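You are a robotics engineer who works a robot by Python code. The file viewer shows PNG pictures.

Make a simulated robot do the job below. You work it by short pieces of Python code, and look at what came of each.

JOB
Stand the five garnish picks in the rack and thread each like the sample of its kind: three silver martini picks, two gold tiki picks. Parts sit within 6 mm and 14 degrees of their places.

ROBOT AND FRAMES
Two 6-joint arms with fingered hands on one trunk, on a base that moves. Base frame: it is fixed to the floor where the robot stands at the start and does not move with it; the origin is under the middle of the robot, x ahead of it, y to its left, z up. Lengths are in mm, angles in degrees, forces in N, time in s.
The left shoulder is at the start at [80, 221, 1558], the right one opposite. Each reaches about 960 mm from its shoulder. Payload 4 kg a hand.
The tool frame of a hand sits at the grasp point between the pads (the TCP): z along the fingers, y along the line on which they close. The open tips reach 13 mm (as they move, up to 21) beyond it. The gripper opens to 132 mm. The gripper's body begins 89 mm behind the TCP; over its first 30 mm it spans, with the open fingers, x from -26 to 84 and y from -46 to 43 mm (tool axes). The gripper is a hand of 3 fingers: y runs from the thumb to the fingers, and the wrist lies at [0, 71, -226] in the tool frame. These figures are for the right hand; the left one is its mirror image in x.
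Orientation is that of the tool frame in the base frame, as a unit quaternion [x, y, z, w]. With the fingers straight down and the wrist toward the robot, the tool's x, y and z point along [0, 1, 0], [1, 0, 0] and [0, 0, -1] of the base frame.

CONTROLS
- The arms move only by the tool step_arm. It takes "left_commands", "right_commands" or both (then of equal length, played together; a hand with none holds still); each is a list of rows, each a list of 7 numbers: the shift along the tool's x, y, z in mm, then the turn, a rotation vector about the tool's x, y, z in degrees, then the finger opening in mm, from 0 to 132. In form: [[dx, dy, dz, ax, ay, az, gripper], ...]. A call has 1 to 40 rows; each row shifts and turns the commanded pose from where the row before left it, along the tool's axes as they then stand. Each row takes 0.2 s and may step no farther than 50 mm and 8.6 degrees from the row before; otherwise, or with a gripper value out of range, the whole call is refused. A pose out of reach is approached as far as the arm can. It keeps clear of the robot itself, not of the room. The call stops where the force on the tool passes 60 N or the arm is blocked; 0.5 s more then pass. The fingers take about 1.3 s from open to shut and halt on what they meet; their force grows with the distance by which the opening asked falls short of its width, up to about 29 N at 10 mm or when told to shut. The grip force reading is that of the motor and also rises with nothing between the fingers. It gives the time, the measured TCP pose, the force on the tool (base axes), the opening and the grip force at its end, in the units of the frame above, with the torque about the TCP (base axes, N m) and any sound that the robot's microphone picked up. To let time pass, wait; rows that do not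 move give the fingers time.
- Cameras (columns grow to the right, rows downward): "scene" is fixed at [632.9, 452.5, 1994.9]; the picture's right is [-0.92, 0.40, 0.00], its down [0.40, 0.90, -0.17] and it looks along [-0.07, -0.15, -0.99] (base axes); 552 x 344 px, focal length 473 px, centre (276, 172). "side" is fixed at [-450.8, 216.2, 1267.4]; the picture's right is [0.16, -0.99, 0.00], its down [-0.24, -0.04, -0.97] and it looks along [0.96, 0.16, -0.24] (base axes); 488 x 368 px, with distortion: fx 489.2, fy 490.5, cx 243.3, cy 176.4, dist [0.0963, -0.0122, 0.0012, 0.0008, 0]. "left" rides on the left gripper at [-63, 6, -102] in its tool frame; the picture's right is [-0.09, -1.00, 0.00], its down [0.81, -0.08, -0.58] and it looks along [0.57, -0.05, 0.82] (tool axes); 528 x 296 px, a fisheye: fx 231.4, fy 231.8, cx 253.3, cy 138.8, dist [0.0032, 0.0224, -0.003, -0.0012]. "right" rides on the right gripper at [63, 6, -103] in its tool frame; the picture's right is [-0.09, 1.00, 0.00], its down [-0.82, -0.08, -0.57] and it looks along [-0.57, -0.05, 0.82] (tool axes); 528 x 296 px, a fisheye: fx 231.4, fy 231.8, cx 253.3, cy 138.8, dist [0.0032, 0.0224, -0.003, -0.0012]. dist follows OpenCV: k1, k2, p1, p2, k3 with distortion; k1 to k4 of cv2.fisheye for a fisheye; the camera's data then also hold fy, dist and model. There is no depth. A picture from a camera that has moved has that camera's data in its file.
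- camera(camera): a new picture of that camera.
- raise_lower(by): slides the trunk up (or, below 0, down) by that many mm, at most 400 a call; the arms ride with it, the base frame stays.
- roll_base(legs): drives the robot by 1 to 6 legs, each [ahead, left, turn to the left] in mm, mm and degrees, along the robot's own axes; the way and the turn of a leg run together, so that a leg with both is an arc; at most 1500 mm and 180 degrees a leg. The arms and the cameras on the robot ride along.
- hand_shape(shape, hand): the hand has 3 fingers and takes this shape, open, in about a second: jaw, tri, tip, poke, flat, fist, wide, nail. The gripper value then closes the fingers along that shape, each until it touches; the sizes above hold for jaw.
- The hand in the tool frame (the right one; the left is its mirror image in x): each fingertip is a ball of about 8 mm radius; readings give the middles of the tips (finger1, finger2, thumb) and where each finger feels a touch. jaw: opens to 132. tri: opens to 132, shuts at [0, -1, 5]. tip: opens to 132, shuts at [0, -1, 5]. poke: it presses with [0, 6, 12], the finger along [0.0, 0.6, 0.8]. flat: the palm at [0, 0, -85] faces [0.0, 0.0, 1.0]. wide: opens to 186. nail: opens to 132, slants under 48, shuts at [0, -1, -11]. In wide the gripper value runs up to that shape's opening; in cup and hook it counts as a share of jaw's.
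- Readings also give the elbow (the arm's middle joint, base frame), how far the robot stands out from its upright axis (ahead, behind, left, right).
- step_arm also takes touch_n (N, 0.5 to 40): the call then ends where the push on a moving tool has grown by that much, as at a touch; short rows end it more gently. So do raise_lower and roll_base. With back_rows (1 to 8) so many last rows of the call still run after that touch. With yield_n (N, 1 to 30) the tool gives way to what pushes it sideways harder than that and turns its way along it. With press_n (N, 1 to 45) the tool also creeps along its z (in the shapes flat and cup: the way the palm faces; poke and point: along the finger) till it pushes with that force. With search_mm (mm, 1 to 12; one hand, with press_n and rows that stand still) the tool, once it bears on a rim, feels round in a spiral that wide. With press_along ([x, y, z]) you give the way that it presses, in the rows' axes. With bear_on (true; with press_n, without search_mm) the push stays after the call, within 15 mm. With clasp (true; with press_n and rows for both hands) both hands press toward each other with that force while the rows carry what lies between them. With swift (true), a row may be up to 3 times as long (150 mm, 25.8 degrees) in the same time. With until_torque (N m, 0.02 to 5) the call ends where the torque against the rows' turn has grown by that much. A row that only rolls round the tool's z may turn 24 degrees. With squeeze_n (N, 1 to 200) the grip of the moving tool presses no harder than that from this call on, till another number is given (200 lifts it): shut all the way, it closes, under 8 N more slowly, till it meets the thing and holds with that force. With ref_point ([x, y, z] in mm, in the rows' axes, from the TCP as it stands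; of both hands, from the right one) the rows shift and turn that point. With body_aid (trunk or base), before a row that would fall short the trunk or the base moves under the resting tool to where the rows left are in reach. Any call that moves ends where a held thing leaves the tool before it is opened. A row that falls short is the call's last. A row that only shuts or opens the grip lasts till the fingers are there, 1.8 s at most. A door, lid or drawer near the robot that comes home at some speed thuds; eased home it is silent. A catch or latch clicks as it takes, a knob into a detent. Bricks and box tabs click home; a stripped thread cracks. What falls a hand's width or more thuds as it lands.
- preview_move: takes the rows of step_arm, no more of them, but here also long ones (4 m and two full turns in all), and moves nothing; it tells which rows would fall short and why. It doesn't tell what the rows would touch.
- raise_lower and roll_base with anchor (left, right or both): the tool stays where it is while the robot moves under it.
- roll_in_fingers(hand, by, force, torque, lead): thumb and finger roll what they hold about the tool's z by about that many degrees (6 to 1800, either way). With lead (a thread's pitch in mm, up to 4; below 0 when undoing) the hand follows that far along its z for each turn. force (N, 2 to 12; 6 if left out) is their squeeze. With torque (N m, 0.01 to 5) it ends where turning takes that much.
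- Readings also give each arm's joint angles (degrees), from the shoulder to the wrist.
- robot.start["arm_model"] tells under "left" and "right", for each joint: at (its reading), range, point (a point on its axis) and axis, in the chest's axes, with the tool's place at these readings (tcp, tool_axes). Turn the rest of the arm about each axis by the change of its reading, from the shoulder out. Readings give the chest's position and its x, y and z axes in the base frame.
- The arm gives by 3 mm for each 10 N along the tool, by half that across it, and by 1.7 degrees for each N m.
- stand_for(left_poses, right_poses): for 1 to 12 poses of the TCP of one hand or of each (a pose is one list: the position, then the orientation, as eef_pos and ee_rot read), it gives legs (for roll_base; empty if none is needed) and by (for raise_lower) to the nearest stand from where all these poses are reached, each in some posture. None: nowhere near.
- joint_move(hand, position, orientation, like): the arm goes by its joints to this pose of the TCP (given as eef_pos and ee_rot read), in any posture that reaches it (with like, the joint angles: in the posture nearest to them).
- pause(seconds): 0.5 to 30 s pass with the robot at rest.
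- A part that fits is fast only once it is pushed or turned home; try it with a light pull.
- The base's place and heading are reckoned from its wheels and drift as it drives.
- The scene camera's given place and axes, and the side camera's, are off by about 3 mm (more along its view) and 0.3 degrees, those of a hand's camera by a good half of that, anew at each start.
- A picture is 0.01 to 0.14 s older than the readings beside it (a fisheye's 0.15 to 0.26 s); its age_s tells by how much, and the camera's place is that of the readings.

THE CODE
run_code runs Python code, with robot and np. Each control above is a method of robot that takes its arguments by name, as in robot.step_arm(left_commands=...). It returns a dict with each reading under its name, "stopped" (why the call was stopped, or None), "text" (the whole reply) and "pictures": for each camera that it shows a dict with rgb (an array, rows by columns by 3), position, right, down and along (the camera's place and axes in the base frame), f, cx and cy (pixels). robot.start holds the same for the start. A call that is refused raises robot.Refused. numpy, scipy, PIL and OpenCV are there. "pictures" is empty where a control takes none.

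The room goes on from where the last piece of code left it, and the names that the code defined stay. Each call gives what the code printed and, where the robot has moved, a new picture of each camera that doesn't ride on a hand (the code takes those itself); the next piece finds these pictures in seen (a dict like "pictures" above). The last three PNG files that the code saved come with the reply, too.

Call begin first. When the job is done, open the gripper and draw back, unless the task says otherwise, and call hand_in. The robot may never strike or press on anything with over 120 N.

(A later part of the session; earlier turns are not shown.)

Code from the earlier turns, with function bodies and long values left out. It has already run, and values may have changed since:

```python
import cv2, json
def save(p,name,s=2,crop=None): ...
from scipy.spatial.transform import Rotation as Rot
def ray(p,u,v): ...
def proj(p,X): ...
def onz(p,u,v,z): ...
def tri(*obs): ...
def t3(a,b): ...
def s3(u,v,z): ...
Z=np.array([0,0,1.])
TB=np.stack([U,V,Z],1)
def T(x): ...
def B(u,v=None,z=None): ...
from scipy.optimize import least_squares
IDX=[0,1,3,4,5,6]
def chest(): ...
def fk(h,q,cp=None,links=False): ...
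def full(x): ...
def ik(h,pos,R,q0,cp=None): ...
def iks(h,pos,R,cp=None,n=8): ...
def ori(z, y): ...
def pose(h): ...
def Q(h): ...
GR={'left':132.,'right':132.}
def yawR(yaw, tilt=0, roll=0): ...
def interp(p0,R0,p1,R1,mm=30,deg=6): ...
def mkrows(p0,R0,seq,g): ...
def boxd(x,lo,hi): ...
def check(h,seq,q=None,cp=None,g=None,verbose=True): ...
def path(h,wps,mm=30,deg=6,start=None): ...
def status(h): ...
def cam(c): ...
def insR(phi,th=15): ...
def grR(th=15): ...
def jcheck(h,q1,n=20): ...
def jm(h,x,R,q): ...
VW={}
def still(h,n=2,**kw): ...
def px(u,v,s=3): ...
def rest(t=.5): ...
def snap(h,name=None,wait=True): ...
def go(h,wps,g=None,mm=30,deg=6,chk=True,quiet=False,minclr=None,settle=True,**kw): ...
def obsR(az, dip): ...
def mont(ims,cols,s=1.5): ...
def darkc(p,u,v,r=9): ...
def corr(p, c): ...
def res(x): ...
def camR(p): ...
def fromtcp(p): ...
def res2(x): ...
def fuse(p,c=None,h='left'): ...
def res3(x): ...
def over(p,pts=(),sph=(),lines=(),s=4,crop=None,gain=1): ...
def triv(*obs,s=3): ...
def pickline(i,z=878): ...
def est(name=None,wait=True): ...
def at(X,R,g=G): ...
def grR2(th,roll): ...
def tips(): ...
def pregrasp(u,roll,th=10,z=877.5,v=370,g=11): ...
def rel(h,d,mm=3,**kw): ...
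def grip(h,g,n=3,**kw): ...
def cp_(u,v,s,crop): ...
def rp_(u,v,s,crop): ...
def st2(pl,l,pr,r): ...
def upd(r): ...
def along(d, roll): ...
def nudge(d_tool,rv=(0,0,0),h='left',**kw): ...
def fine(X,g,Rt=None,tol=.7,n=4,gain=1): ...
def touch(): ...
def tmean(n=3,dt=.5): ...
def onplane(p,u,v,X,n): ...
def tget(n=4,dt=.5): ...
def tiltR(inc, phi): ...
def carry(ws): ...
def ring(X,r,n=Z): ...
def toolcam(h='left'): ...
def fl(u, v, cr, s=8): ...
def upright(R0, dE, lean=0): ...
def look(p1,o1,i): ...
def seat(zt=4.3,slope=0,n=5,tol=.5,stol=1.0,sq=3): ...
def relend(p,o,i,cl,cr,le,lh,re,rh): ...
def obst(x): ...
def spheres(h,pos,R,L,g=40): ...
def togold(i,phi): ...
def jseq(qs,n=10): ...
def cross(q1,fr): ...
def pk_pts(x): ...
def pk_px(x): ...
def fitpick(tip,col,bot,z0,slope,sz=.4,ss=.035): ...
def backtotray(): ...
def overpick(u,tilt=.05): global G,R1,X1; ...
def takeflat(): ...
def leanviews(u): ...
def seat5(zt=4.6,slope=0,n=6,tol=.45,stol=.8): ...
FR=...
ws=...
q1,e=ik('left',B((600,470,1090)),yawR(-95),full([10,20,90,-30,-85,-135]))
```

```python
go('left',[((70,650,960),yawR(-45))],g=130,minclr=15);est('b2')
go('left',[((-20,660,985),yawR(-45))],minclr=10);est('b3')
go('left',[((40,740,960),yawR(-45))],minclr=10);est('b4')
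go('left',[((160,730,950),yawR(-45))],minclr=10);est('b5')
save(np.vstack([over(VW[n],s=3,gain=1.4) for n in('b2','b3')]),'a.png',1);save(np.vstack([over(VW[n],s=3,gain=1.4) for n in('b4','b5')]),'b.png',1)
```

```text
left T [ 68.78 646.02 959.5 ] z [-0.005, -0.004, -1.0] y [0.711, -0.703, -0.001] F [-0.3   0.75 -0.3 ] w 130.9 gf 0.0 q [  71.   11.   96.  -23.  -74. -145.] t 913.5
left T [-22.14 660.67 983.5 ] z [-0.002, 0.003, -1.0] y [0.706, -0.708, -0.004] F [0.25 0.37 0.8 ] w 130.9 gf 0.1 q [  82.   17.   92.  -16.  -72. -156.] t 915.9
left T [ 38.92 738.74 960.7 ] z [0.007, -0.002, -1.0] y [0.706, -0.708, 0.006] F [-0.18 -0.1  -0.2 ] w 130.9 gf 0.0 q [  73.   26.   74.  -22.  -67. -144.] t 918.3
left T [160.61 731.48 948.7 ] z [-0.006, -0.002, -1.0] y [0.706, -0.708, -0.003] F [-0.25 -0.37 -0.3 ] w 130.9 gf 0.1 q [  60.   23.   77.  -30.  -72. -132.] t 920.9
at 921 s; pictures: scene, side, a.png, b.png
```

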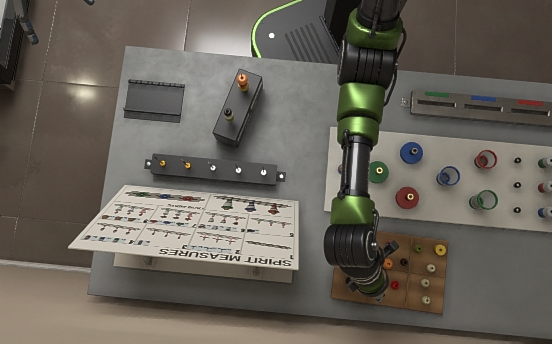

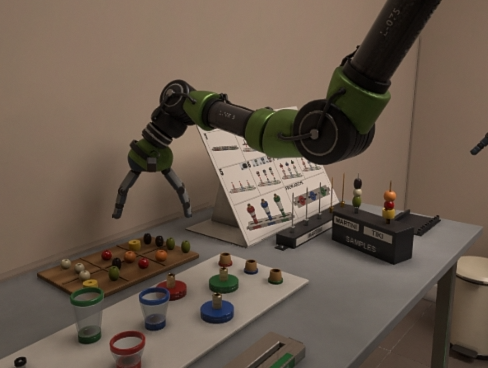

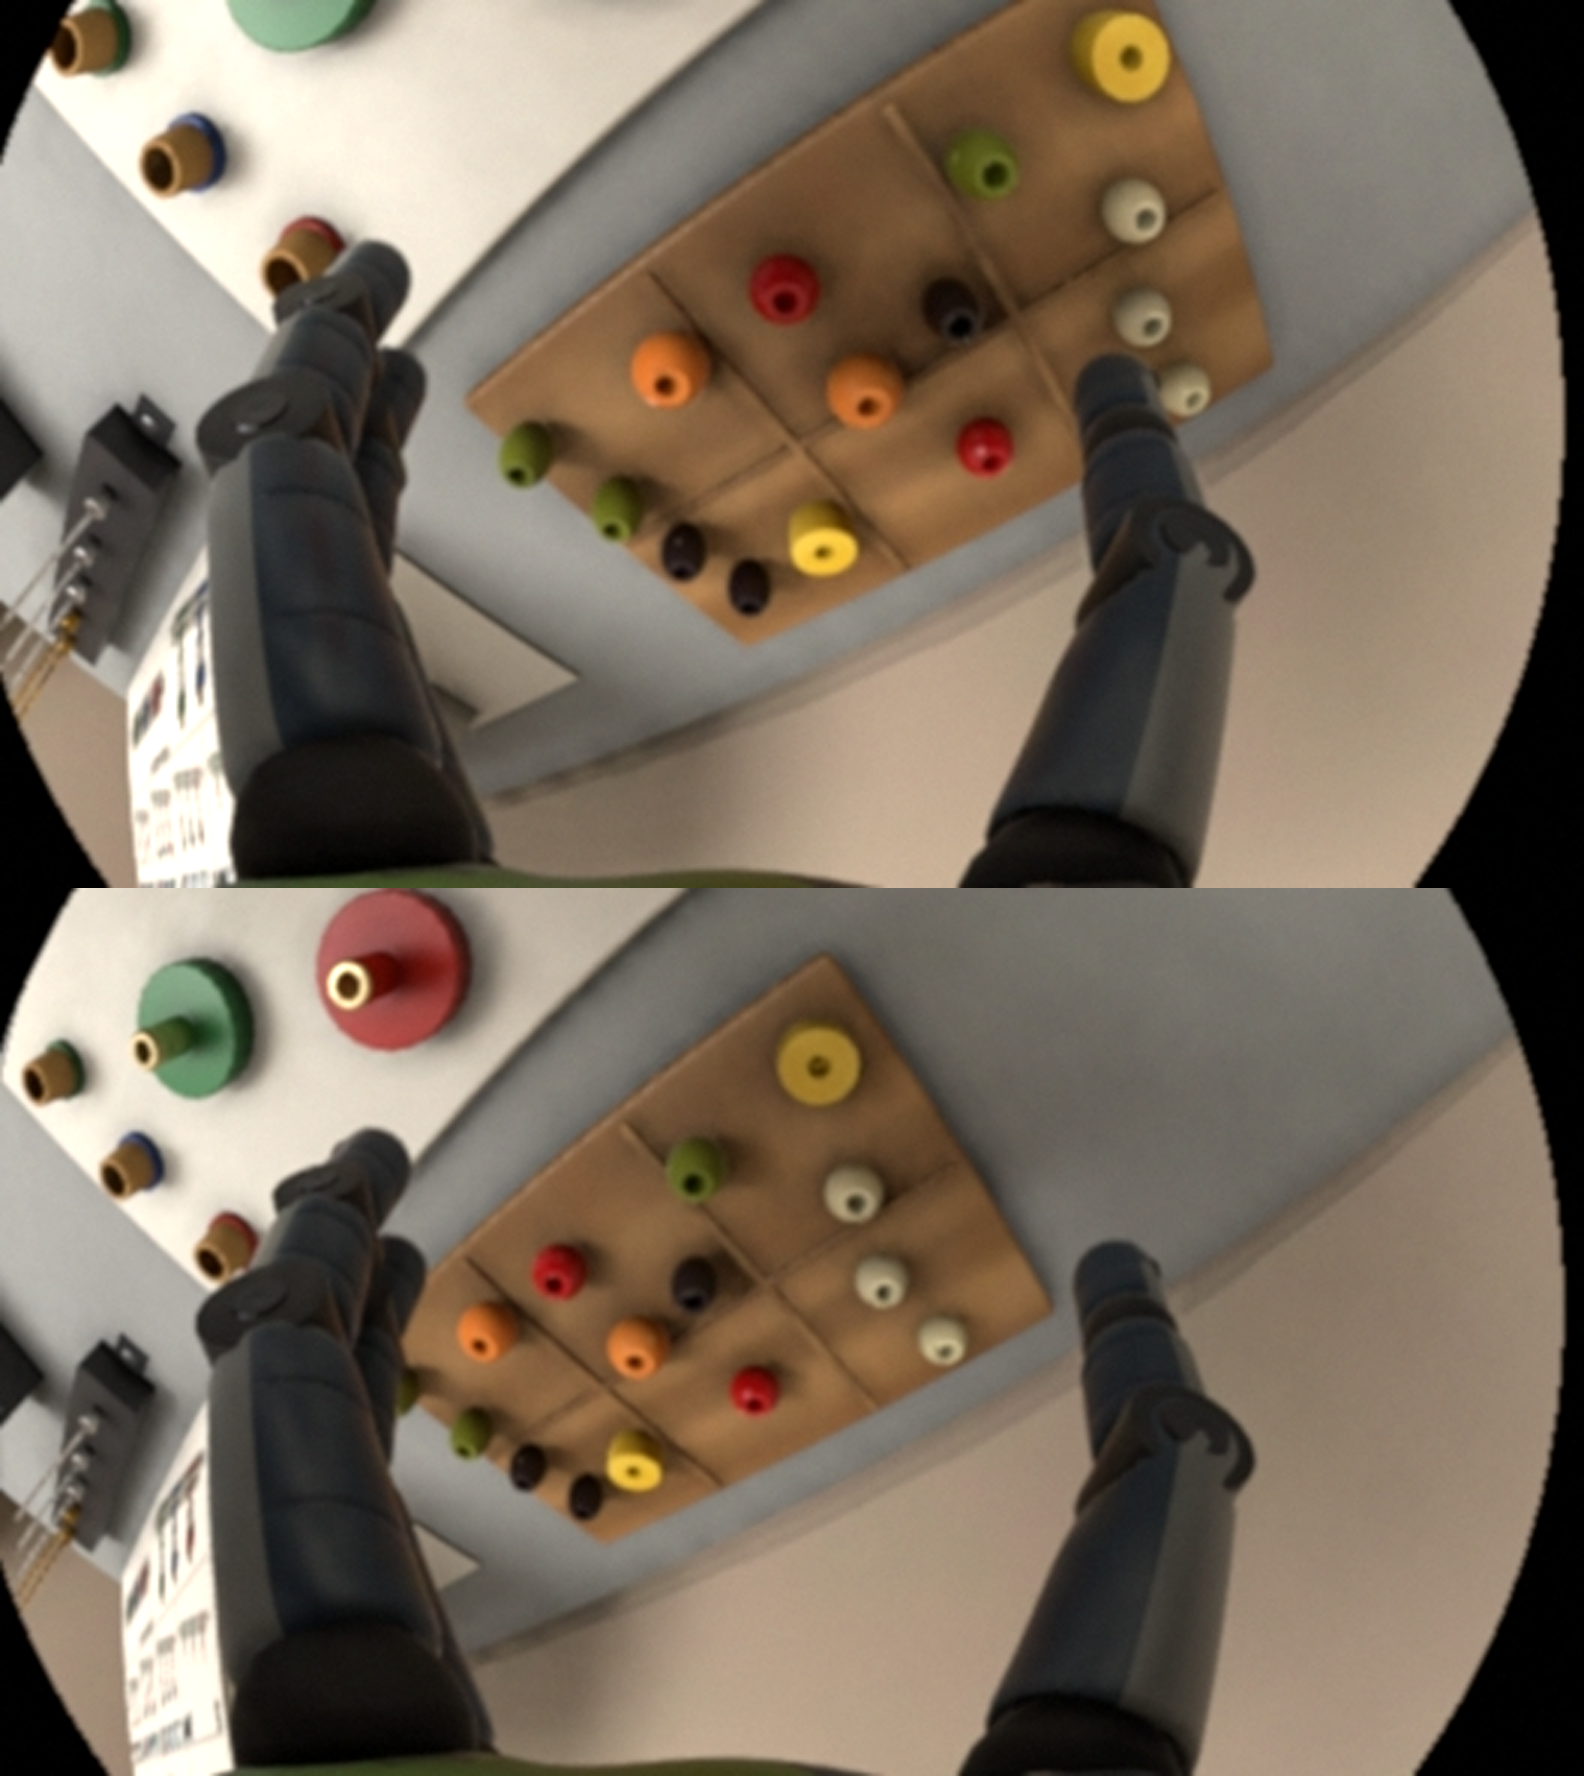

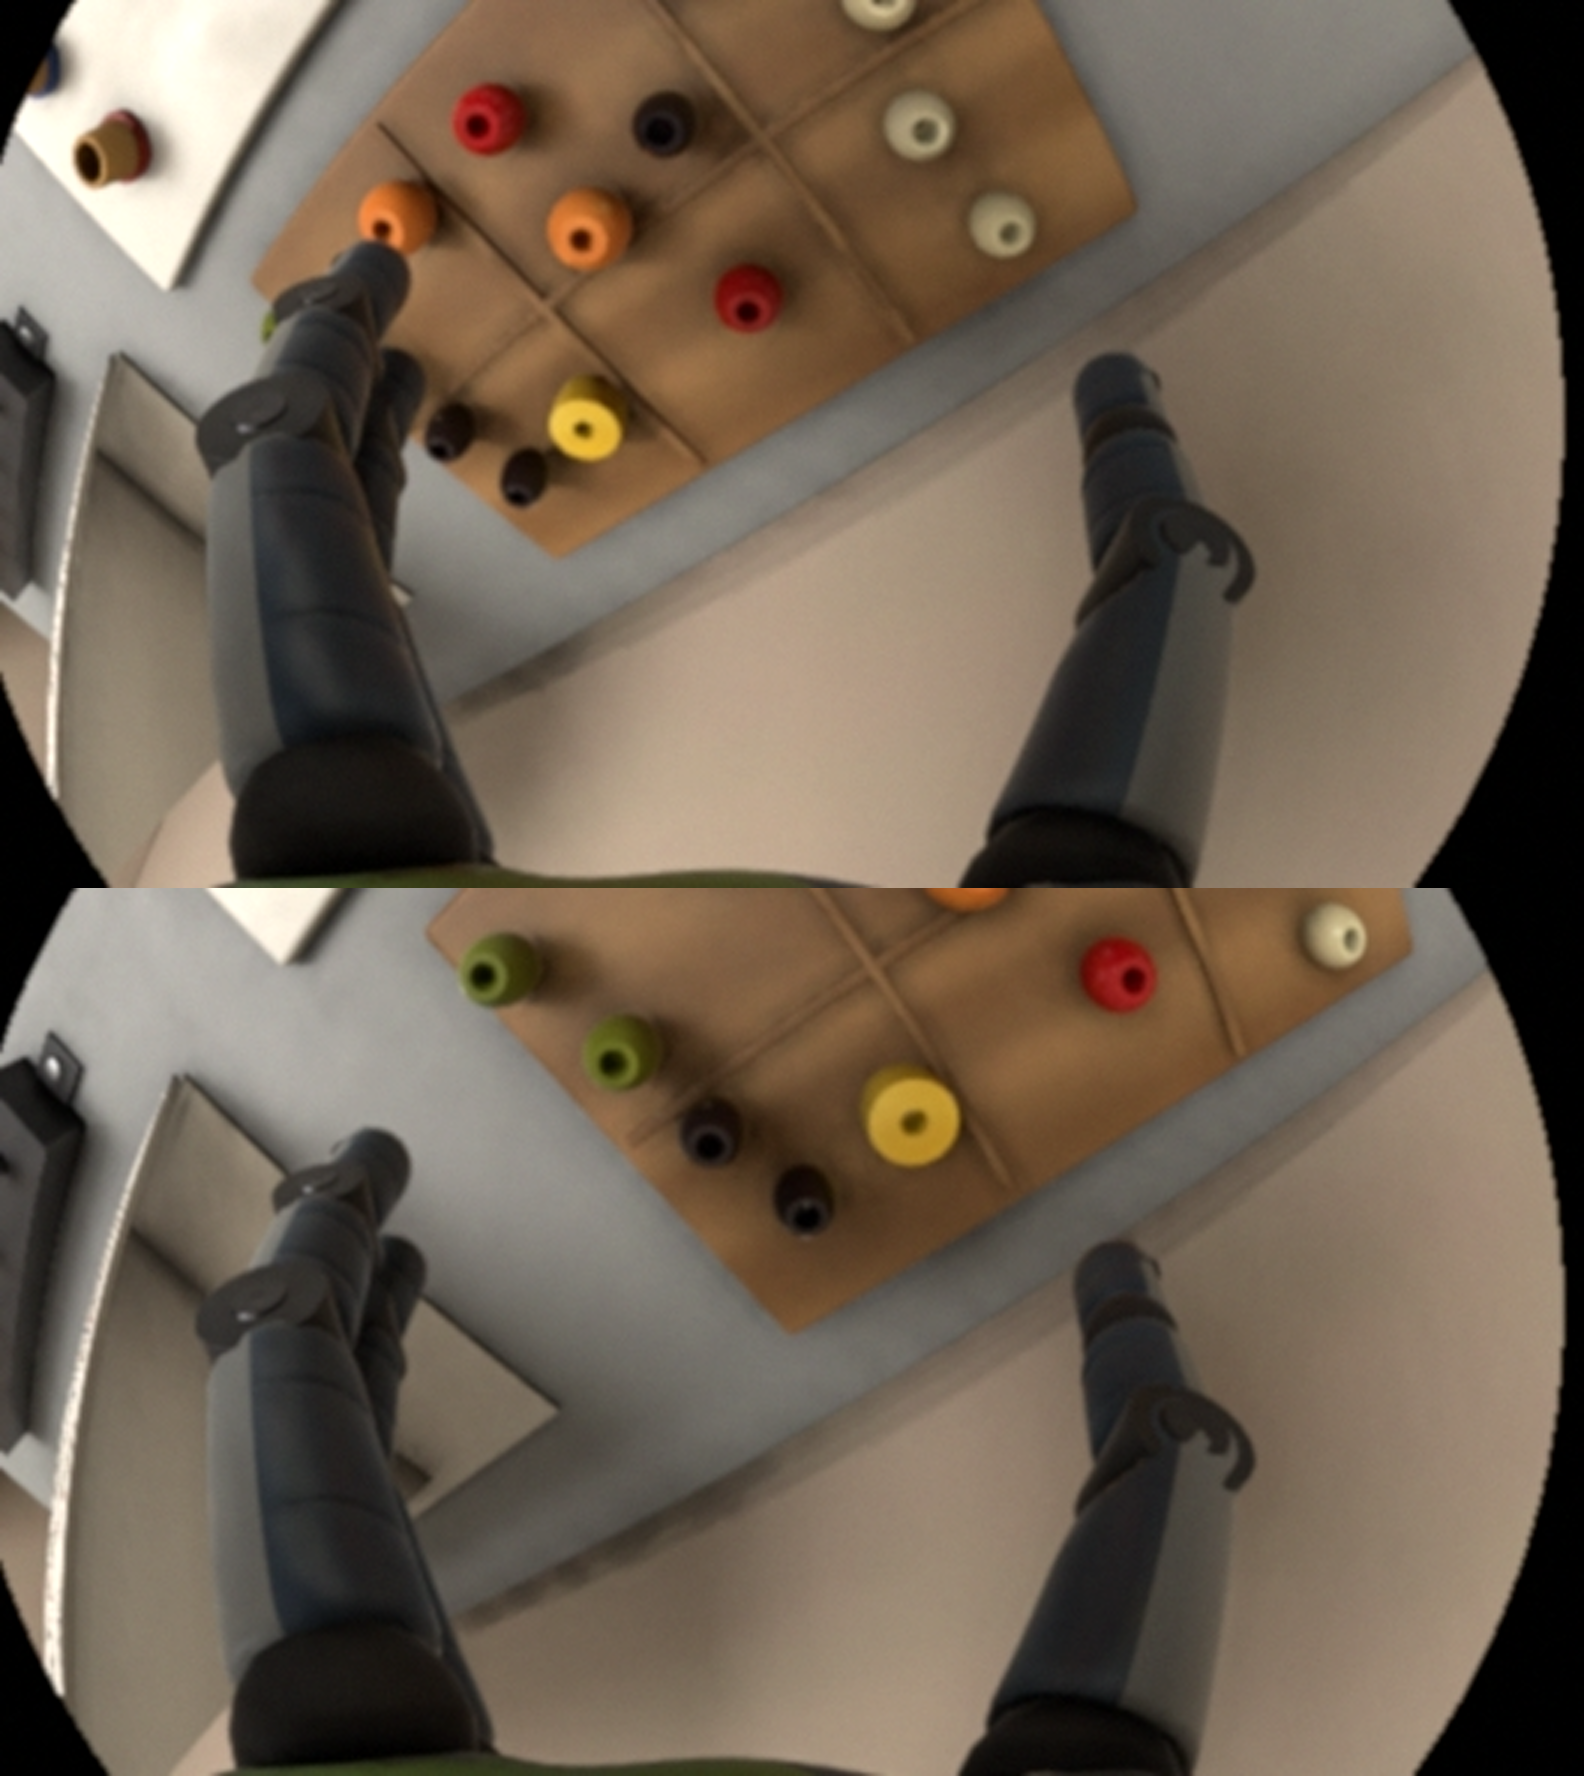

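```python
OB={'b1':dict(g1=(687,302),g2=(788,374),k1=(851,423),k2=(915,471),y1=(1001,407),o1=(870,195),r1=(1000,109),o2=(1069,229),k3=(1157,148),r2=(1167,302),w1=(1305,62),w2=(1309,172),w3=(1338,252),A=(614,240),B=(889,540),C=(1394,238)),
'b2':dict(g1=(516,474),g2=(611,529),k1=(681,570),k2=(749,605),y1=(823,552),o1=(665,384),r1=(785,299),o2=(868,405),k3=(960,326),r2=(988,460),g3=(995,174),y2=(1131,58),w1=(1146,218),w2=(1152,327),w3=(1193,399),A=(467,404),B=(748,646),C=(1274,361)),
'b3':dict(y2=(819,179),g3=(694,295),w1=(855,315),w2=(883,404),w3=(945,463),k3=(693,410),r1=(555,395),o1=(479,458),o2=(634,474),r2=(754,516),y1=(633,583),g2=(463,563),B=(605,655),C=(1053,421)),
'b4':dict(r1=(478,124),k3=(661,131),o1=(382,229),o2=(581,240),r2=(747,311),y1=(583,429),w2=(926,131),w3=(1010,233),k1=(443,448),k2=(518,494),A=(251,277),B=(557,558),C=(1138,209)),
'b5':dict(g1=(483,87),g2=(612,175),k1=(708,256),k2=(806,327),y1=(913,235),r2=(1133,90),w3=(1350,51),A=(425,47),B=(792,446),C=(1414,63))}
keys=sorted(set(k for v in OB.values() for k in v));vs=list(OB)
X0={k:tri(*[(VW[n],*px(*OB[n][k])) for n in vs if k in OB[n]])[0] for k in keys}
def adj(p,c):
    o=dict(p);o['position']=p['position']+c[:3];M=Rot.from_rotvec(np.radians(c[3:])).as_matrix()
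    for k in('right','down','along'): o[k]=M@p[k]
    return o
def f(x):
    C=x[:30].reshape(5,6);P=x[30:].reshape(-1,3);r=[(C/[1.2,1.2,1.2,.2,.2,.2]).ravel()]
    for i,n in enumerate(vs):
        pp=adj(VW[n],C[i]);ks=list(OB[n]);r.append(((proj(pp,P[[keys.index(k) for k in ks]])-np.array([px(*OB[n][k]) for k in ks]))/.35).ravel())
    return np.concatenate(r)
s=least_squares(f,np.r_[np.zeros(30),np.ravel([X0[k] for k in keys])],loss='soft_l1');print('rms',np.sqrt(np.mean(s.fun[30:]**2))*.35);print(s.x[:30].reshape(5,6))
TOP={k:T(x) for k,x in zip(keys,s.x[30:].reshape(-1,3))}
for k in keys: print(k,TOP[k].round(1),T(X0[k]).round(1))
VA={n:adj(VW[n],s.x[6*i:6*i+6]) for i,n in enumerate(vs)}
```

```text
rms 0.2810316720801755
[[-0.15 -0.37  0.6  -0.14 -0.02  0.02]
 [-1.29  1.69  0.63  0.09  0.04 -0.01]
 [ 0.86  0.19  0.37  0.14 -0.02 -0.01]
 [-0.15 -0.18 -1.44  0.04 -0.05  0.05]
 [ 0.52 -0.73 -0.59 -0.07  0.02  0.03]]
A [194.4 631.4 866.5] [193.3 631.2 868.1]
B [200.6 796.9 869.1] [200.6 796.5 869.4]
C [-55.  810.2 868.1] [-55.2 810.6 867.5]
g1 [181.4 656.  892. ] [180.9 655.7 893.2]
g2 [173.7 693.3 893. ] [173.7 692.9 892.9]
g3 [ 11.  669.3 892.8] [ 12.5 670.  887.2]
k1 [171.7 725.  888.3] [171.5 724.6 889.5]
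k2 [165.1 755.9 889.3] [165.2 755.3 890.2]
k3 [ 41.9 701.8 891.1] [ 42.5 701.8 889.7]
o1 [121.  664.6 888.7] [121.4 664.  888.9]
o2 [ 78.5 708.6 889.8] [ 79.2 708.4 889. ]
r1 [ 76.9 666.5 887. ] [ 77.5 666.1 886.5]
r2 [ 59.3 754.8 887.1] [ 59.7 754.7 886.9]
w1 [-21.9 709.1 886.9] [-21.5 709.2 885.6]
w2 [ -9.2 744.1 886.8] [ -9.  744.7 885. ]
w3 [-12.7 781.9 886.4] [-12.6 782.1 886.1]
y1 [128.2 753.9 885.4] [128.3 753.5 885.7]
y2 [-40.2 666.8 885. ] [-40.  667.5 879.3]
at 921 s; pictures: none, as the robot has not moved
```

```python
ZB=868.0
# radius, half height of the cut body, half axis of the ellipsoid
SH={'g':(9.5,12.2,13.5),'k':(9,11,12.2),'o':(12,10.8,11.6),'r':(10.5,9.4,10.2),'w':(10,9.2,10),'y':(12,8.6,1e3)}
FC={k:np.r_[TOP[k][:2],ZB+SH[k[0]][1]] for k in FR}
def outline(p,Cb,kind,ax=Z):
    r,h,a=SH[kind];P=[]
    for z in np.linspace(-h,h,13): P+=ring(Cb+z*ax,r*np.sqrt(1-(z/a)**2),ax)
    P=np.array(P);uv=proj(p,P).astype(np.float32);i=cv2.convexHull(uv*100,returnPoints=False).ravel()
    return [P[np.r_[i,i[0]]],ring(Cb+h*ax,3.3,ax)]
ims=[]
for n,crop in[('b2',(150,0,430,220)),('b5',(140,0,470,125))]:
    L=[l for k in FC for l in outline(VA[n],B(FC[k]),k[0])]
    ims.append(over(VA[n],lines=L,s=5,crop=crop,gain=1.6))
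save(ims[0],'a.png',1);save(ims[1],'b.png',1)
```

```text
at 921 s; pictures: a.png, b.png
```

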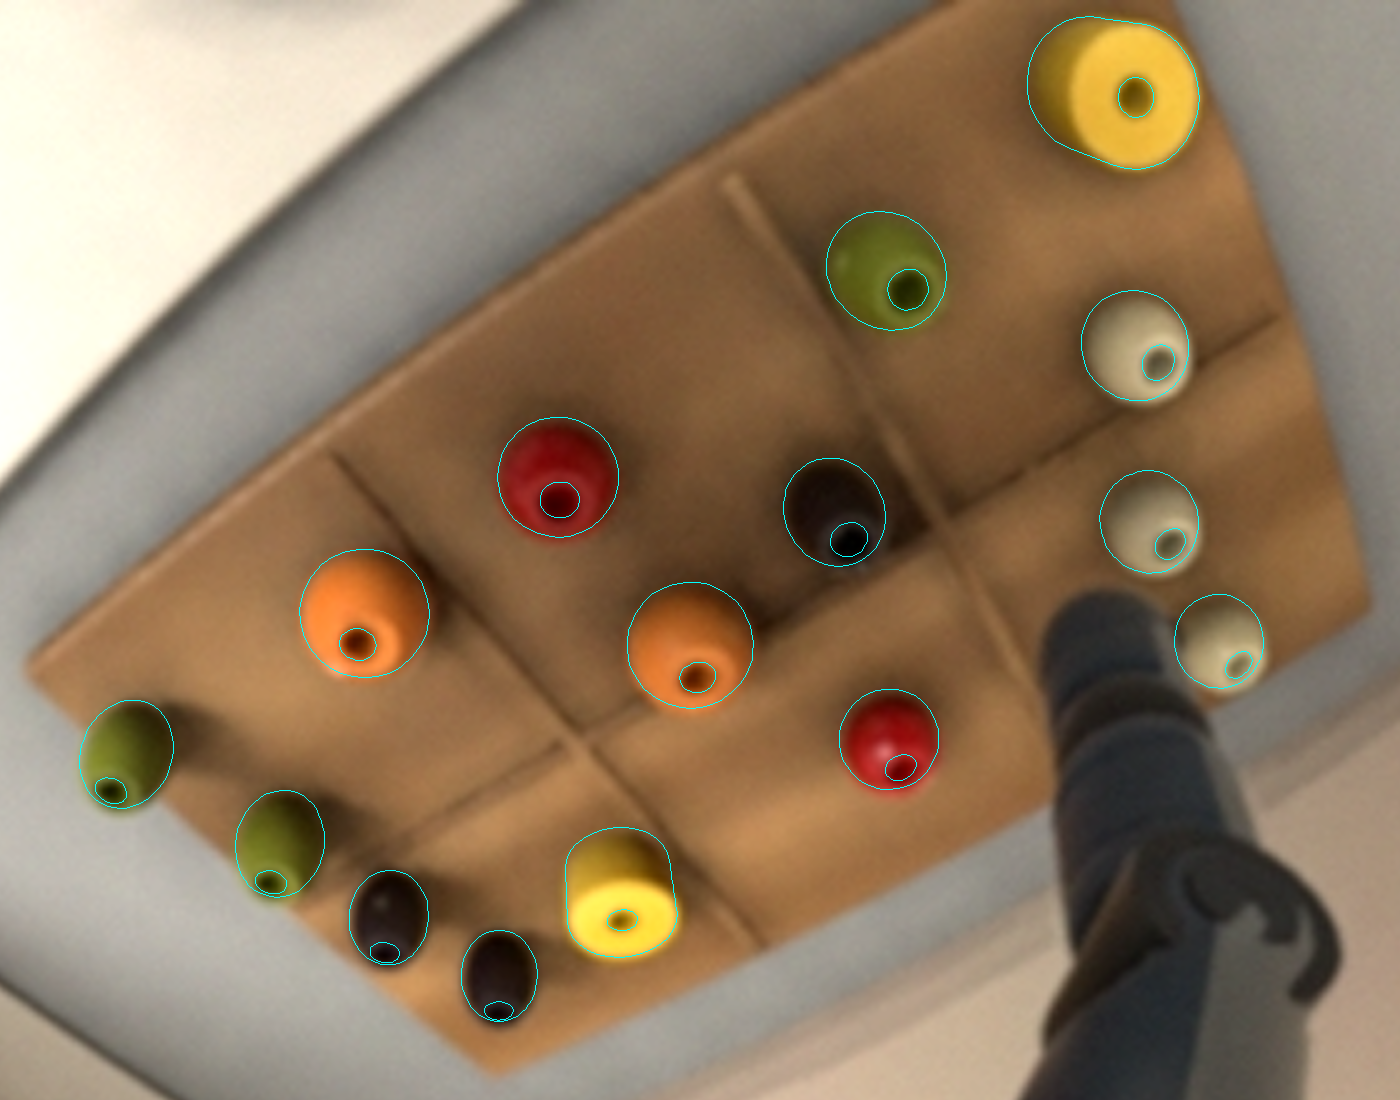

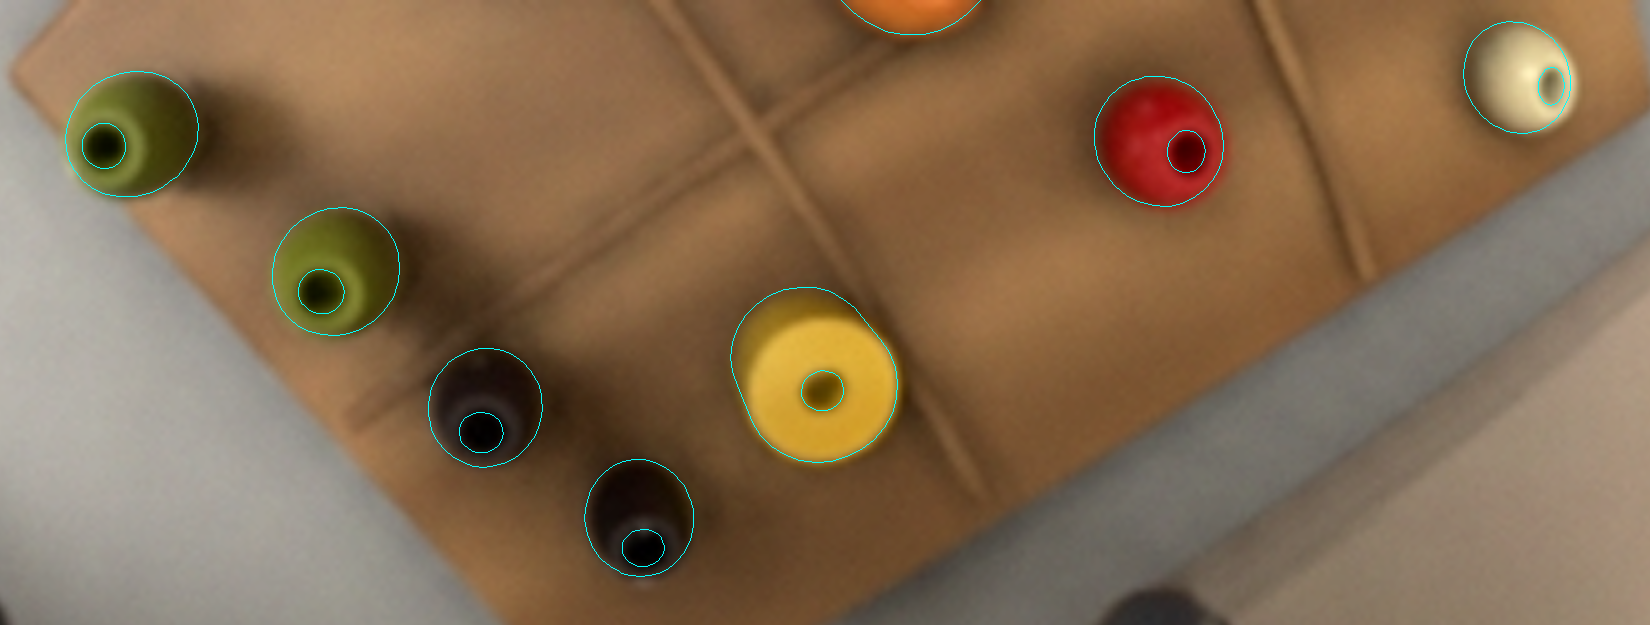

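```python
ZB=868.5
FC={k:np.r_[TOP[k][:2],ZB+SH[k[0]][1]] for k in FR}
def gc(kind):
    r=SH[kind][0];yf=np.sqrt((r+8)**2-144);g=yf+r+8-16;return g,g/2+7.5-yf
def fingerS(g):
    S=[]
    for x in(-12,12):
        a=np.array([x,g/2+7.5,5.]);b=np.array([x,g/2*.85+27,-9]);c=np.array([x,g/2*.5+42,-45])
        S+=[(a+(b-a)*t,8+2*t) for t in(0,.33,.66,1)]+[(b+(c-b)*t,10+2*t) for t in(.3,.6,1)]
    a=np.array([0,-g/2-8.5,4.]);b=np.array([0,-g/2*.85-25,-11]);c=np.array([0,-g/2*.5-42,-45])
    S+=[(a+(b-a)*t,8.5+2*t) for t in(0,.33,.66,1)]+[(b+(c-b)*t,11+2*t) for t in(.3,.6,1)]
    return np.array([s[0] for s in S]),np.array([s[1] for s in S])
def fclr(k,yaw,left,m=12):
    g,y0=gc(k[0]);R=TB.T@yawR(yaw);t=FC[k]-R@np.array([0,y0,4.6]);c,r=fingerS(g+m);c=t+c@R.T;best=99
    for j in left:
        if j==k: continue
        rr,h,a=SH[j[0]];e=max(h-rr,0)+(3 if j[0]=='y' else 0)
        best=min(best,(np.linalg.norm(c-(FC[j]+[0,0,e]),axis=1)-r-rr).min())
    return best
qF=Q('left');KIN={}
for k in FC:
    for yaw in range(-100,21,10):
        seq=[(B(FC[k]+[0,0,dz]),yawR(yaw)) for dz in(60,4)]
        q0=full([65,20,70,-28,-65,-130+(yaw+45)*.9])
        e,best,q=check('left',seq,q=q0,g=30,verbose=False)
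        KIN[k,yaw]=(e,min(best['wall'],best['sign'],best['mat']),q[IDX])
    print(k,' '.join('%d:%s'%(y,('%d/%d'%(fclr(k,y,FC),KIN[k,y][1]) if KIN[k,y][0]<.5 and KIN[k,y][2][5]>-168 and KIN[k,y][2][2]>20 else '-')) for y in range(-100,21,10)))
```

```text
g1 -100:- -90:- -80:- -70:-8/21 -60:-4/21 -50:0/22 -40:5/24 -30:10/27 -20:7/31 -10:6/27 0:6/17 10:9/9 20:11/4
g2 -100:- -90:- -80:- -70:-7/48 -60:-10/49 -50:-9/50 -40:-5/38 -30:-1/27 -20:2/16 -10:6/7 0:10/1 10:7/-2 20:3/-1
g3 -100:- -90:- -80:- -70:- -60:3/13 -50:2/8 -40:3/6 -30:7/6 -20:4/9 -10:0/15 0:-1/23 10:0/25 20:-3/24
k1 -100:- -90:- -80:- -70:-12/58 -60:-13/46 -50:-11/34 -40:-6/22 -30:-2/12 -20:0/3 -10:4/-1 0:8/-3 10:10/-2 20:6/0
k2 -100:- -90:- -80:- -70:-7/29 -60:-11/33 -50:-12/30 -40:-9/20 -30:-5/12 -20:-4/7 -10:-8/3 0:-10/2 10:- 20:-
k3 -100:- -90:- -80:- -70:- -60:0/38 -50:0/33 -40:-3/31 -30:-6/33 -20:-9/38 -10:-10/45 0:-8/55 10:-4/65 20:-8/63
w1 -100:- -90:- -80:- -70:- -60:-2/39 -50:0/36 -40:-3/30 -30:-4/25 -20:-1/22 -10:3/20 0:5/21 10:2/24 20:-1/31
w2 -100:- -90:- -80:- -70:- -60:-1/45 -50:2/49 -40:5/56 -30:9/57 -20:10/53 -10:12/52 0:13/48 10:- 20:-
w3 -100:- -90:- -80:- -70:- -60:-9/7 -50:-6/12 -40:-3/18 -30:1/23 -20:- -10:- 0:- 10:- 20:-
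y1 -100:- -90:- -80:- -70:2/31 -60:-2/35 -50:-4/40 -40:-4/46 -30:-8/49 -20:-13/44 -10:-11/40 0:-6/39 10:-8/26 20:-
y2 -100:- -90:- -80:- -70:- -60:- -50:10/0 -40:4/2 -30:-1/2 -20:-6/2 -10:-6/2 0:-2/2 10:-4/2 20:-6/3
r1 -100:- -90:- -80:- -70:- -60:0/25 -50:-2/27 -40:-4/30 -30:-7/33 -20:-8/38 -10:-6/43 0:-4/47 10:-8/51 20:-8/50
r2 -100:- -90:- -80:- -70:- -60:-3/34 -50:-5/39 -40:-4/45 -30:0/50 -20:4/49 -10:9/49 0:13/38 10:- 20:-
o1 -100:- -90:- -80:- -70:10/24 -60:6/25 -50:3/27 -40:4/29 -30:3/33 -20:-1/37 -10:-4/42 0:-5/46 10:-3/50 20:1/49
o2 -100:- -90:- -80:- -70:- -60:-5/58 -50:-1/57 -40:2/58 -30:2/63 -20:1/70 -10:-4/79 0:-8/84 10:-10/72 20:-8/60
at 921 s; pictures: none, as the robot has not moved
```

```python
import functools
c0=chest()[0]
def kin(dzt):
    KIN={};cp=c0+[0,0,dzt]
    for k in FC:
        for yaw in range(-230,31,10):
            j6=-130+(yaw+45)*.9 if yaw>=-85 else 138+(yaw+120)*.9
            q0=full([65,20,70,-28 if yaw>=-85 else 28,-65,j6])
            e,best,q=check('left',[(B(FC[k]+[0,0,dz]),yawR(yaw)) for dz in(50,4)],q=q0,cp=cp,g=30,verbose=False)
            q=q[IDX];ok=e<.5 and abs(q[5])<167 and q[2]>22 and q[4]>-110
            KIN[k,yaw]=min(best['wall'],best['sign'],best['mat']+8,best['picks'],best['smp']) if ok else -99
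    return KIN
KIN=kin(-40)
ks=list(FC);PC={}
for k in ks:
    for yaw in range(-230,31,10):
        for j in ks:
            if j!=k: PC[k,yaw,j]=fclr(k,yaw,[j],10)
def plan(yaws,minw=12):
    @functools.lru_cache(None)
    def best(left):
        if not left: return (99,0),()
        done=[k[0] for k in ks if k not in left];out=((-99,0),())
        for k in left:
            pre={'w':'g','k':'w','r':'y','o':'r'}.get(k[0])
            if pre and done.count(pre)<=done.count(k[0]): continue
            c=[(min([PC[k,y,j] for j in left if j!=k]+[10]),y) for y in yaws if KIN[k,y]>=minw]
            if not c: continue
            cc,y=max(c,key=lambda a:(round(a[0])-(3 if a[1]<-85 else 0),-abs(a[1]+45)))
            (m,sm),seq=best(tuple(j for j in left if j!=k));sc=(min(m,cc),sm+cc-(3 if y<-85 else 0))
            if sc>out[0]: out=(sc,((k,y,round(cc,1),int(KIN[k,y])),)+seq)
        return out
    return best(tuple(ks))
print(plan(list(range(-80,31,10))));print(plan(list(range(-230,31,10))))
```

```text
((np.float64(2.440666735821228), np.float64(137.9763320752039)), (('g1', -30, np.float64(9.9), 35), ('g2', -20, 10, 16), ('w2', -20, 10, 60), ('w1', 20, np.float64(9.9), 39), ('g3', -50, 10, 16), ('w3', -50, 10, 12), ('y1', -70, np.float64(2.4), 31), ('k1', -30, np.float64(6.0), 12), ('k2', -50, 10, 30), ('y2', 30, 10, 15), ('r2', -10, np.float64(9.7), 49), ('o1', -70, 10, 32), ('r1', -10, 10, 51), ('o2', -50, 10, 65), ('k3', -50, 10, 41)))
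((np.float64(9.709884863222975), np.float64(146.56423569746718)), (('g1', -30, np.float64(9.9), 35), ('g2', -20, 10, 16), ('w2', -20, 10, 60), ('k1', -140, 10, 51), ('w1', 20, np.float64(9.9), 39), ('g3', -50, 10, 16), ('k2', -60, 10, 33), ('w3', -50, 10, 12), ('y1', -50, 10, 40), ('y2', 30, 10, 15), ('r2', -10, np.float64(9.7), 49), ('o1', -70, 10, 32), ('r1', -10, 10, 51), ('o2', -50, 10, 65), ('k3', -50, 10, 41)))
at 921 s; pictures: none, as the robot has not moved
```

```python
from scipy.ndimage import map_coordinates,gaussian_filter
def lab(p): 
    L=cv2.cvtColor(p['rgb'].astype(np.float32)/255,cv2.COLOR_RGB2Lab);return L
def samp(L,uv): return np.stack([map_coordinates(L[...,c],[uv[...,1],uv[...,0]],order=1,mode='nearest') for c in range(3)],-1)
def hullpx(p,Cb,kind,ax=Z,n=48):
    uv=proj(p,outline(p,Cb,kind,ax)[0]);s=np.r_[0,np.cumsum(np.linalg.norm(np.diff(uv,axis=0),axis=1))];t=np.linspace(0,s[-1],n,endpoint=False)
    uv=np.stack([np.interp(t,s,uv[:,0]),np.interp(t,s,uv[:,1])],1);tg=np.roll(uv,-1,0)-np.roll(uv,1,0);nn=np.stack([tg[:,1],-tg[:,0]],1);nn/=np.linalg.norm(nn,axis=1)[:,None]
    if ((uv-uv.mean(0))*nn).sum()<0: nn=-nn
    return uv,nn
def fitout(p,Cb,kind,ax=Z,w=10):
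    L=lab(p);uv,nn=hullpx(p,Cb,kind,ax);best=None;c=np.zeros(2)
    for rng,st in((w,1),(1,.2)):
        g=np.arange(-rng,rng+.01,st);D=c+np.stack(np.meshgrid(g,g),-1).reshape(-1,1,2)
        a=samp(L,uv+D-1.2*nn);b=samp(L,uv+D+1.2*nn);sc=np.sqrt(np.linalg.norm((a-b)*[.8,1,1],axis=-1)).mean(1);c=D[sc.argmax(),0]
    return proj(p,Cb)+c
def fithole(p,Hb,ax=Z,w=5,c0=None):
    L=lab(p);h=proj(p,Hb);c=np.zeros(2) if c0 is None else c0-h
    ins=np.vstack([proj(p,ring(Hb,r,ax)) for r in(1.2,2.3)]);out=np.vstack([proj(p,ring(Hb,r,ax)) for r in(4.1,4.6)])
    for rng,st in((w,.5),(.6,.1)):
        g=np.arange(-rng,rng+.01,st);D=c+np.stack(np.meshgrid(g,g),-1).reshape(-1,1,2)
        f=lambda x:np.log(samp(L,x)[...,0]+4).mean(1)
        sc=f(out+D)-f(ins+D);c=D[sc.argmax(),0]
    return h+c
def onboard(k,name='g'):
    p=est(name);C=B(FC[k]);h=SH[k[0]][1]
    c=fitout(p,C,k[0]);X1=onz(p,*c,C[2]);hh=fithole(p,X1+h*Z);X2=onz(p,*hh,C[2]+h)-h*Z
    X=(X1+X2)/2;t,R=p['tcp'];print(k,'outline',T(X1-C).round(1),'hole',T(X2-C).round(1),'in tool',(R.T@(X-t)).round(1))
    return p,X
def shot(p,X,kind,ax=Z,s=5,crop=(185,60,305,190),pts=(),lines=()): return over(p,lines=outline(p,X,kind,ax)+list(lines),pts=pts,s=s,crop=crop,gain=1.7)
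go('left',[((175,660,1010),yawR(-35))],g=40,minclr=15)
r=upd(robot.raise_lower(by=-40));rest();status('left');status('right')
k='g1';yaw=-30;g0,y0=gc(k[0]);GF=np.array([0,y0,4.4]);RF=yawR(yaw)
go('left',[(at(FC[k]+[0,0,30],RF,GF),RF)],g=g0+14,minclr=8,mm=15)
p,X=onboard(k);save(shot(p,X,k[0],crop=(160,40,340,200)),'a.png',1)
```

```text
left T [ 173.49  656.67 1008.  ] z [0.003, 0.003, -1.0] y [0.818, -0.575, 0.001] F [ 0.47 -0.43  0.7 ] w 43.7 gf 2.5 q [  57.   15.   99.  -33.  -90. -128.] t 923.4
left T [173.27 657.47 968.9 ] z [0.003, 0.003, -1.0] y [0.818, -0.575, 0.001] F [-1.09 -0.72 -0.6 ] w 40.9 gf 0.0 q [  57.   14.   99.  -33.  -90. -128.] t 925.1
right T [857.15 242.64 977.1 ] z [-0.412, 0.398, -0.819] y [-0.702, -0.712, 0.008] F [ 0.21  0.46 -0.3 ] w 132.0 gf 0.1 q [  -5.   36.   61. -141.   62.   -6.] t 925.1
left T [180.66 657.55 913.3 ] z [0.003, -0.0, -1.0] y [0.868, -0.496, 0.002] F [-0.23  0.21  0.2 ] w 27.3 gf 0.0 q [  56.   14.   91.  -36.  -86. -118.] t 927.0
g1 outline [-1.8  2.7  0. ] hole [-1.6  1.9  0. ] in tool [-1.1 -0.6 33.6]
at 928 s; pictures: scene, side, a.png
```

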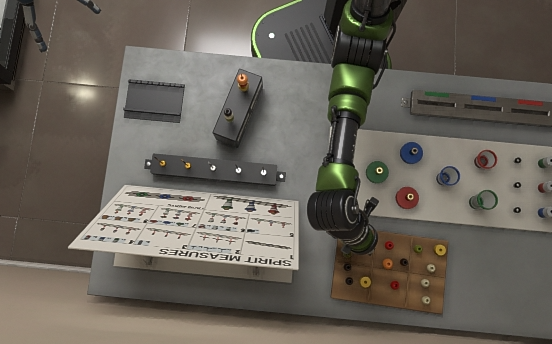

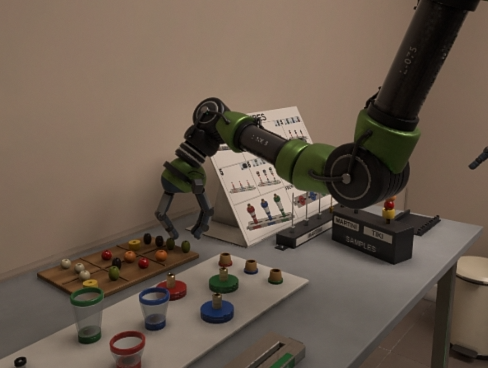

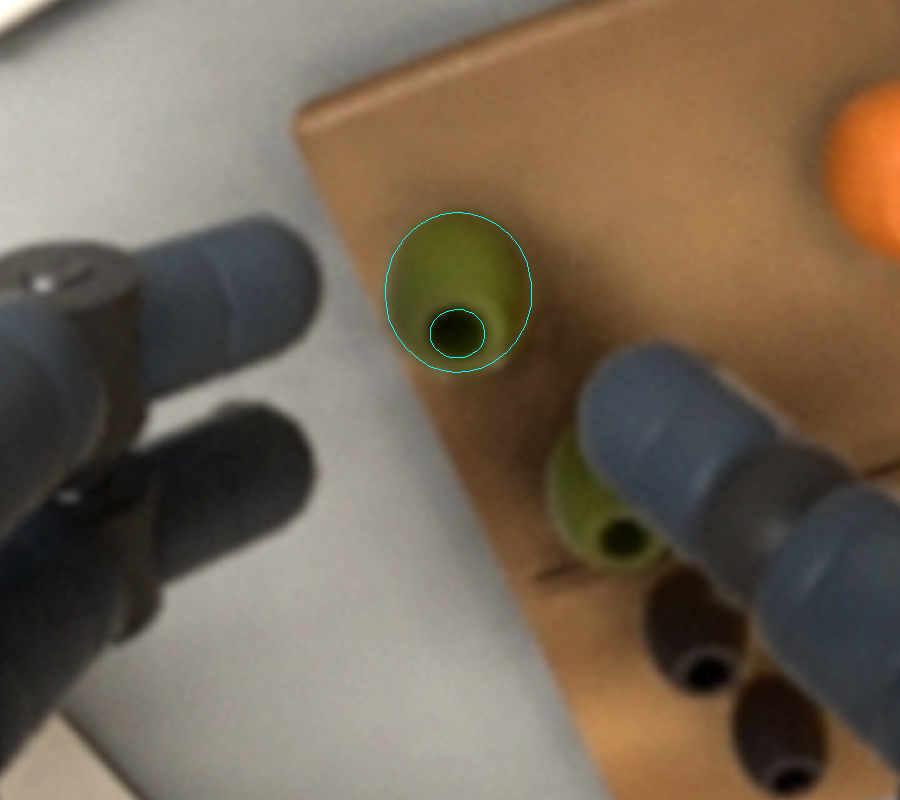

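```python
def stepto(p,X,dz,mm=4,**kw):
    t,R=p['tcp'];e=R.T@(X-t)-GF-[0,0,dz];n=max(1,int(np.ceil(abs(e[2])/mm)))
    rows=[[e[0],e[1],0,0,0,0,GR['left']]]+[[0,0,e[2]/n,0,0,0,GR['left']]]*n
    r=upd(robot.step_arm(left_commands=[list(map(float,x)) for x in rows],**kw))
    if r['stopped']: print('STOPPED',r['stopped'])
    return r
stepto(p,X,12,touch_n=2.5);p1,X=onboard(k);a=shot(p1,X,k[0])
stepto(p1,X,0,mm=3,touch_n=2.5);p2,X=onboard(k);touch();status('left')
save(np.hstack([a,shot(p2,X,k[0])]),'a.png',1)
```

```text
g1 outline [-0.8  2.1  0. ] hole [-0.8  0.9  0. ] in tool [ 0.4  0.7 18. ]
g1 outline [-1.5  0.3  0. ] hole [-1.5  1.1  0. ] in tool [-0.5  2.5  4.1]
t 931.8 w 27.6 gf 0.1 tips [[-12.2, 21.7, 5.0], [11.8, 22.1, 5.7], [0.5, -22.7, 4.0]] touch [[-12.5, 22.0, 14.4], None, [-1.4, -25.6, 15.7]]
left T [178.01 658.38 884.81] z [0.003, 0.003, -1.0] y [0.868, -0.496, 0.001] F [ 0.24 -0.44  1.9 ] w 27.6 gf 0.1 q [  56.   13.   87.  -36.  -82. -115.] t 931.8
at 932 s; pictures: scene, side, a.png
```

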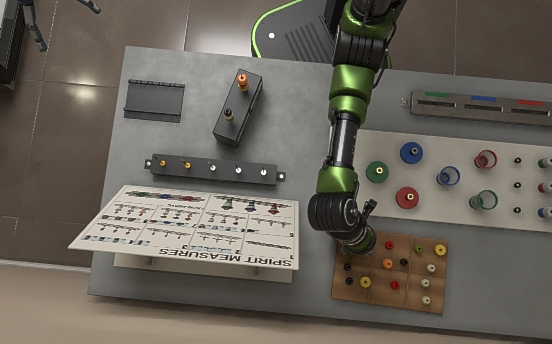

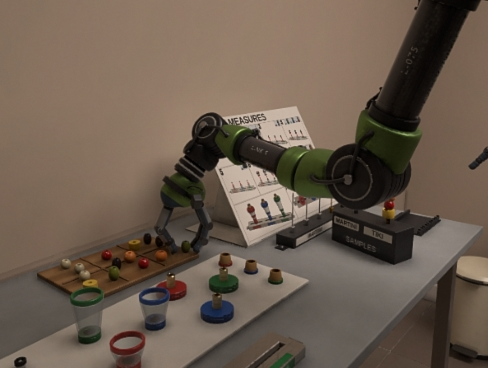

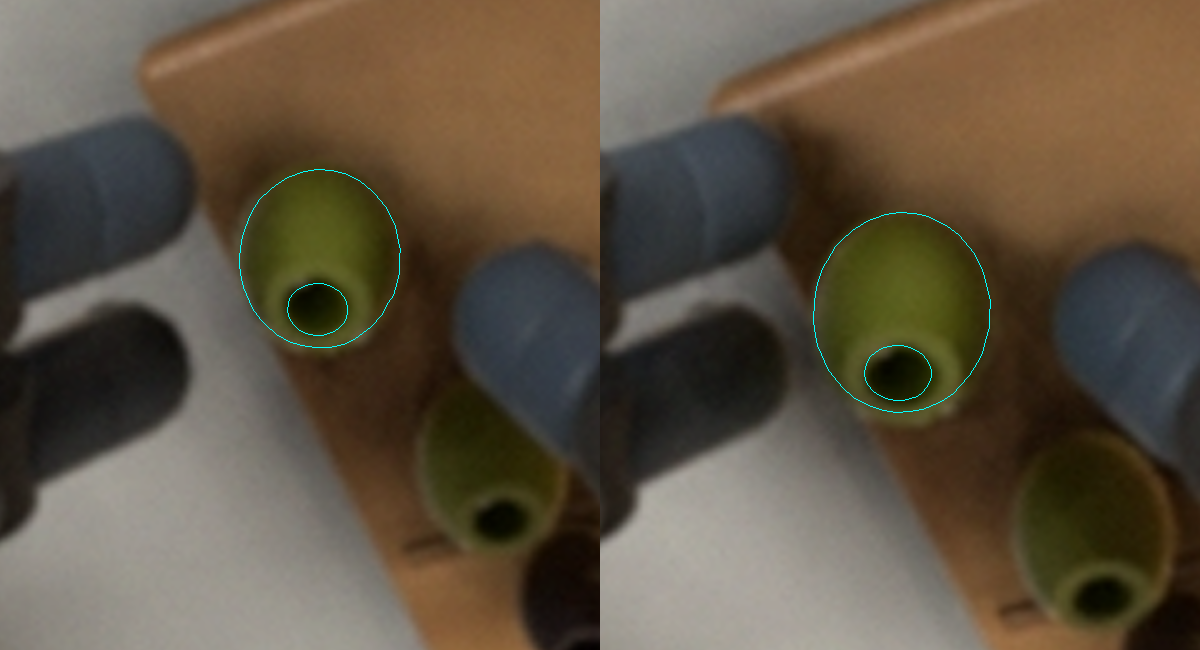

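```python
nudge((0,0,-1.2));rest();touch();status('left')
grip('left',16,2,squeeze_n=3);touch();grip('left',0,1,squeeze_n=3);rest();touch();grip('left',0,2,squeeze_n=5);tmean(4)
p3,X=onboard(k);status('left')
save(np.hstack([shot(p2,X,k[0]),shot(p3,X,k[0])]),'a.png',1)
```

```text
t 932.9 w 28.3 gf 0.1 tips [[-12.2, 21.7, 5.0], [11.8, 22.1, 5.7], [0.1, -24.0, 3.7]] touch None
left T [176.87 658.2  885.2 ] z [0.003, 0.003, -1.0] y [0.868, -0.496, 0.001] F [-0.26  0.88 -0.4 ] w 28.3 gf 0.1 q [  56.   13.   87.  -36.  -82. -115.] t 932.9
t 934.2 w 15.0 gf 0.0 tips [[-12.0, 15.9, 5.8], [12.3, 16.4, 6.0], [0.0, -17.4, 4.3]] touch None
t 935.7 w 8.7 gf 3.1 tips [[-11.7, 12.5, 5.7], [11.9, 13.0, 4.6], [0.0, -14.0, 3.5]] touch [[-7.4, 7.1, 5.0], [6.6, 8.4, 4.2], [0.2, -6.8, 3.3]]
t 938.5 touch [[-7.0, 7.4, 4.7], [7.2, 8.2, 4.2], [-0.2, -7.0, 2.7]] tips [[-11.7, 12.5, 5.7], [11.8, 11.9, 5.0], [-0.6, -13.5, 3.9]] gf 5.0
g1 outline [-0.4  3.4  0. ] hole [-0.9  1.6  0. ] in tool [0.8 2.3 4.7]
left T [178.31 658.94 885.38] z [0.002, 0.002, -1.0] y [0.868, -0.496, 0.001] F [ 0.67  0.03 -0.6 ] w 8.7 gf 4.9 q [  56.   13.   87.  -36.  -82. -115.] t 939.0
at 939 s; pictures: scene, side, a.png
```

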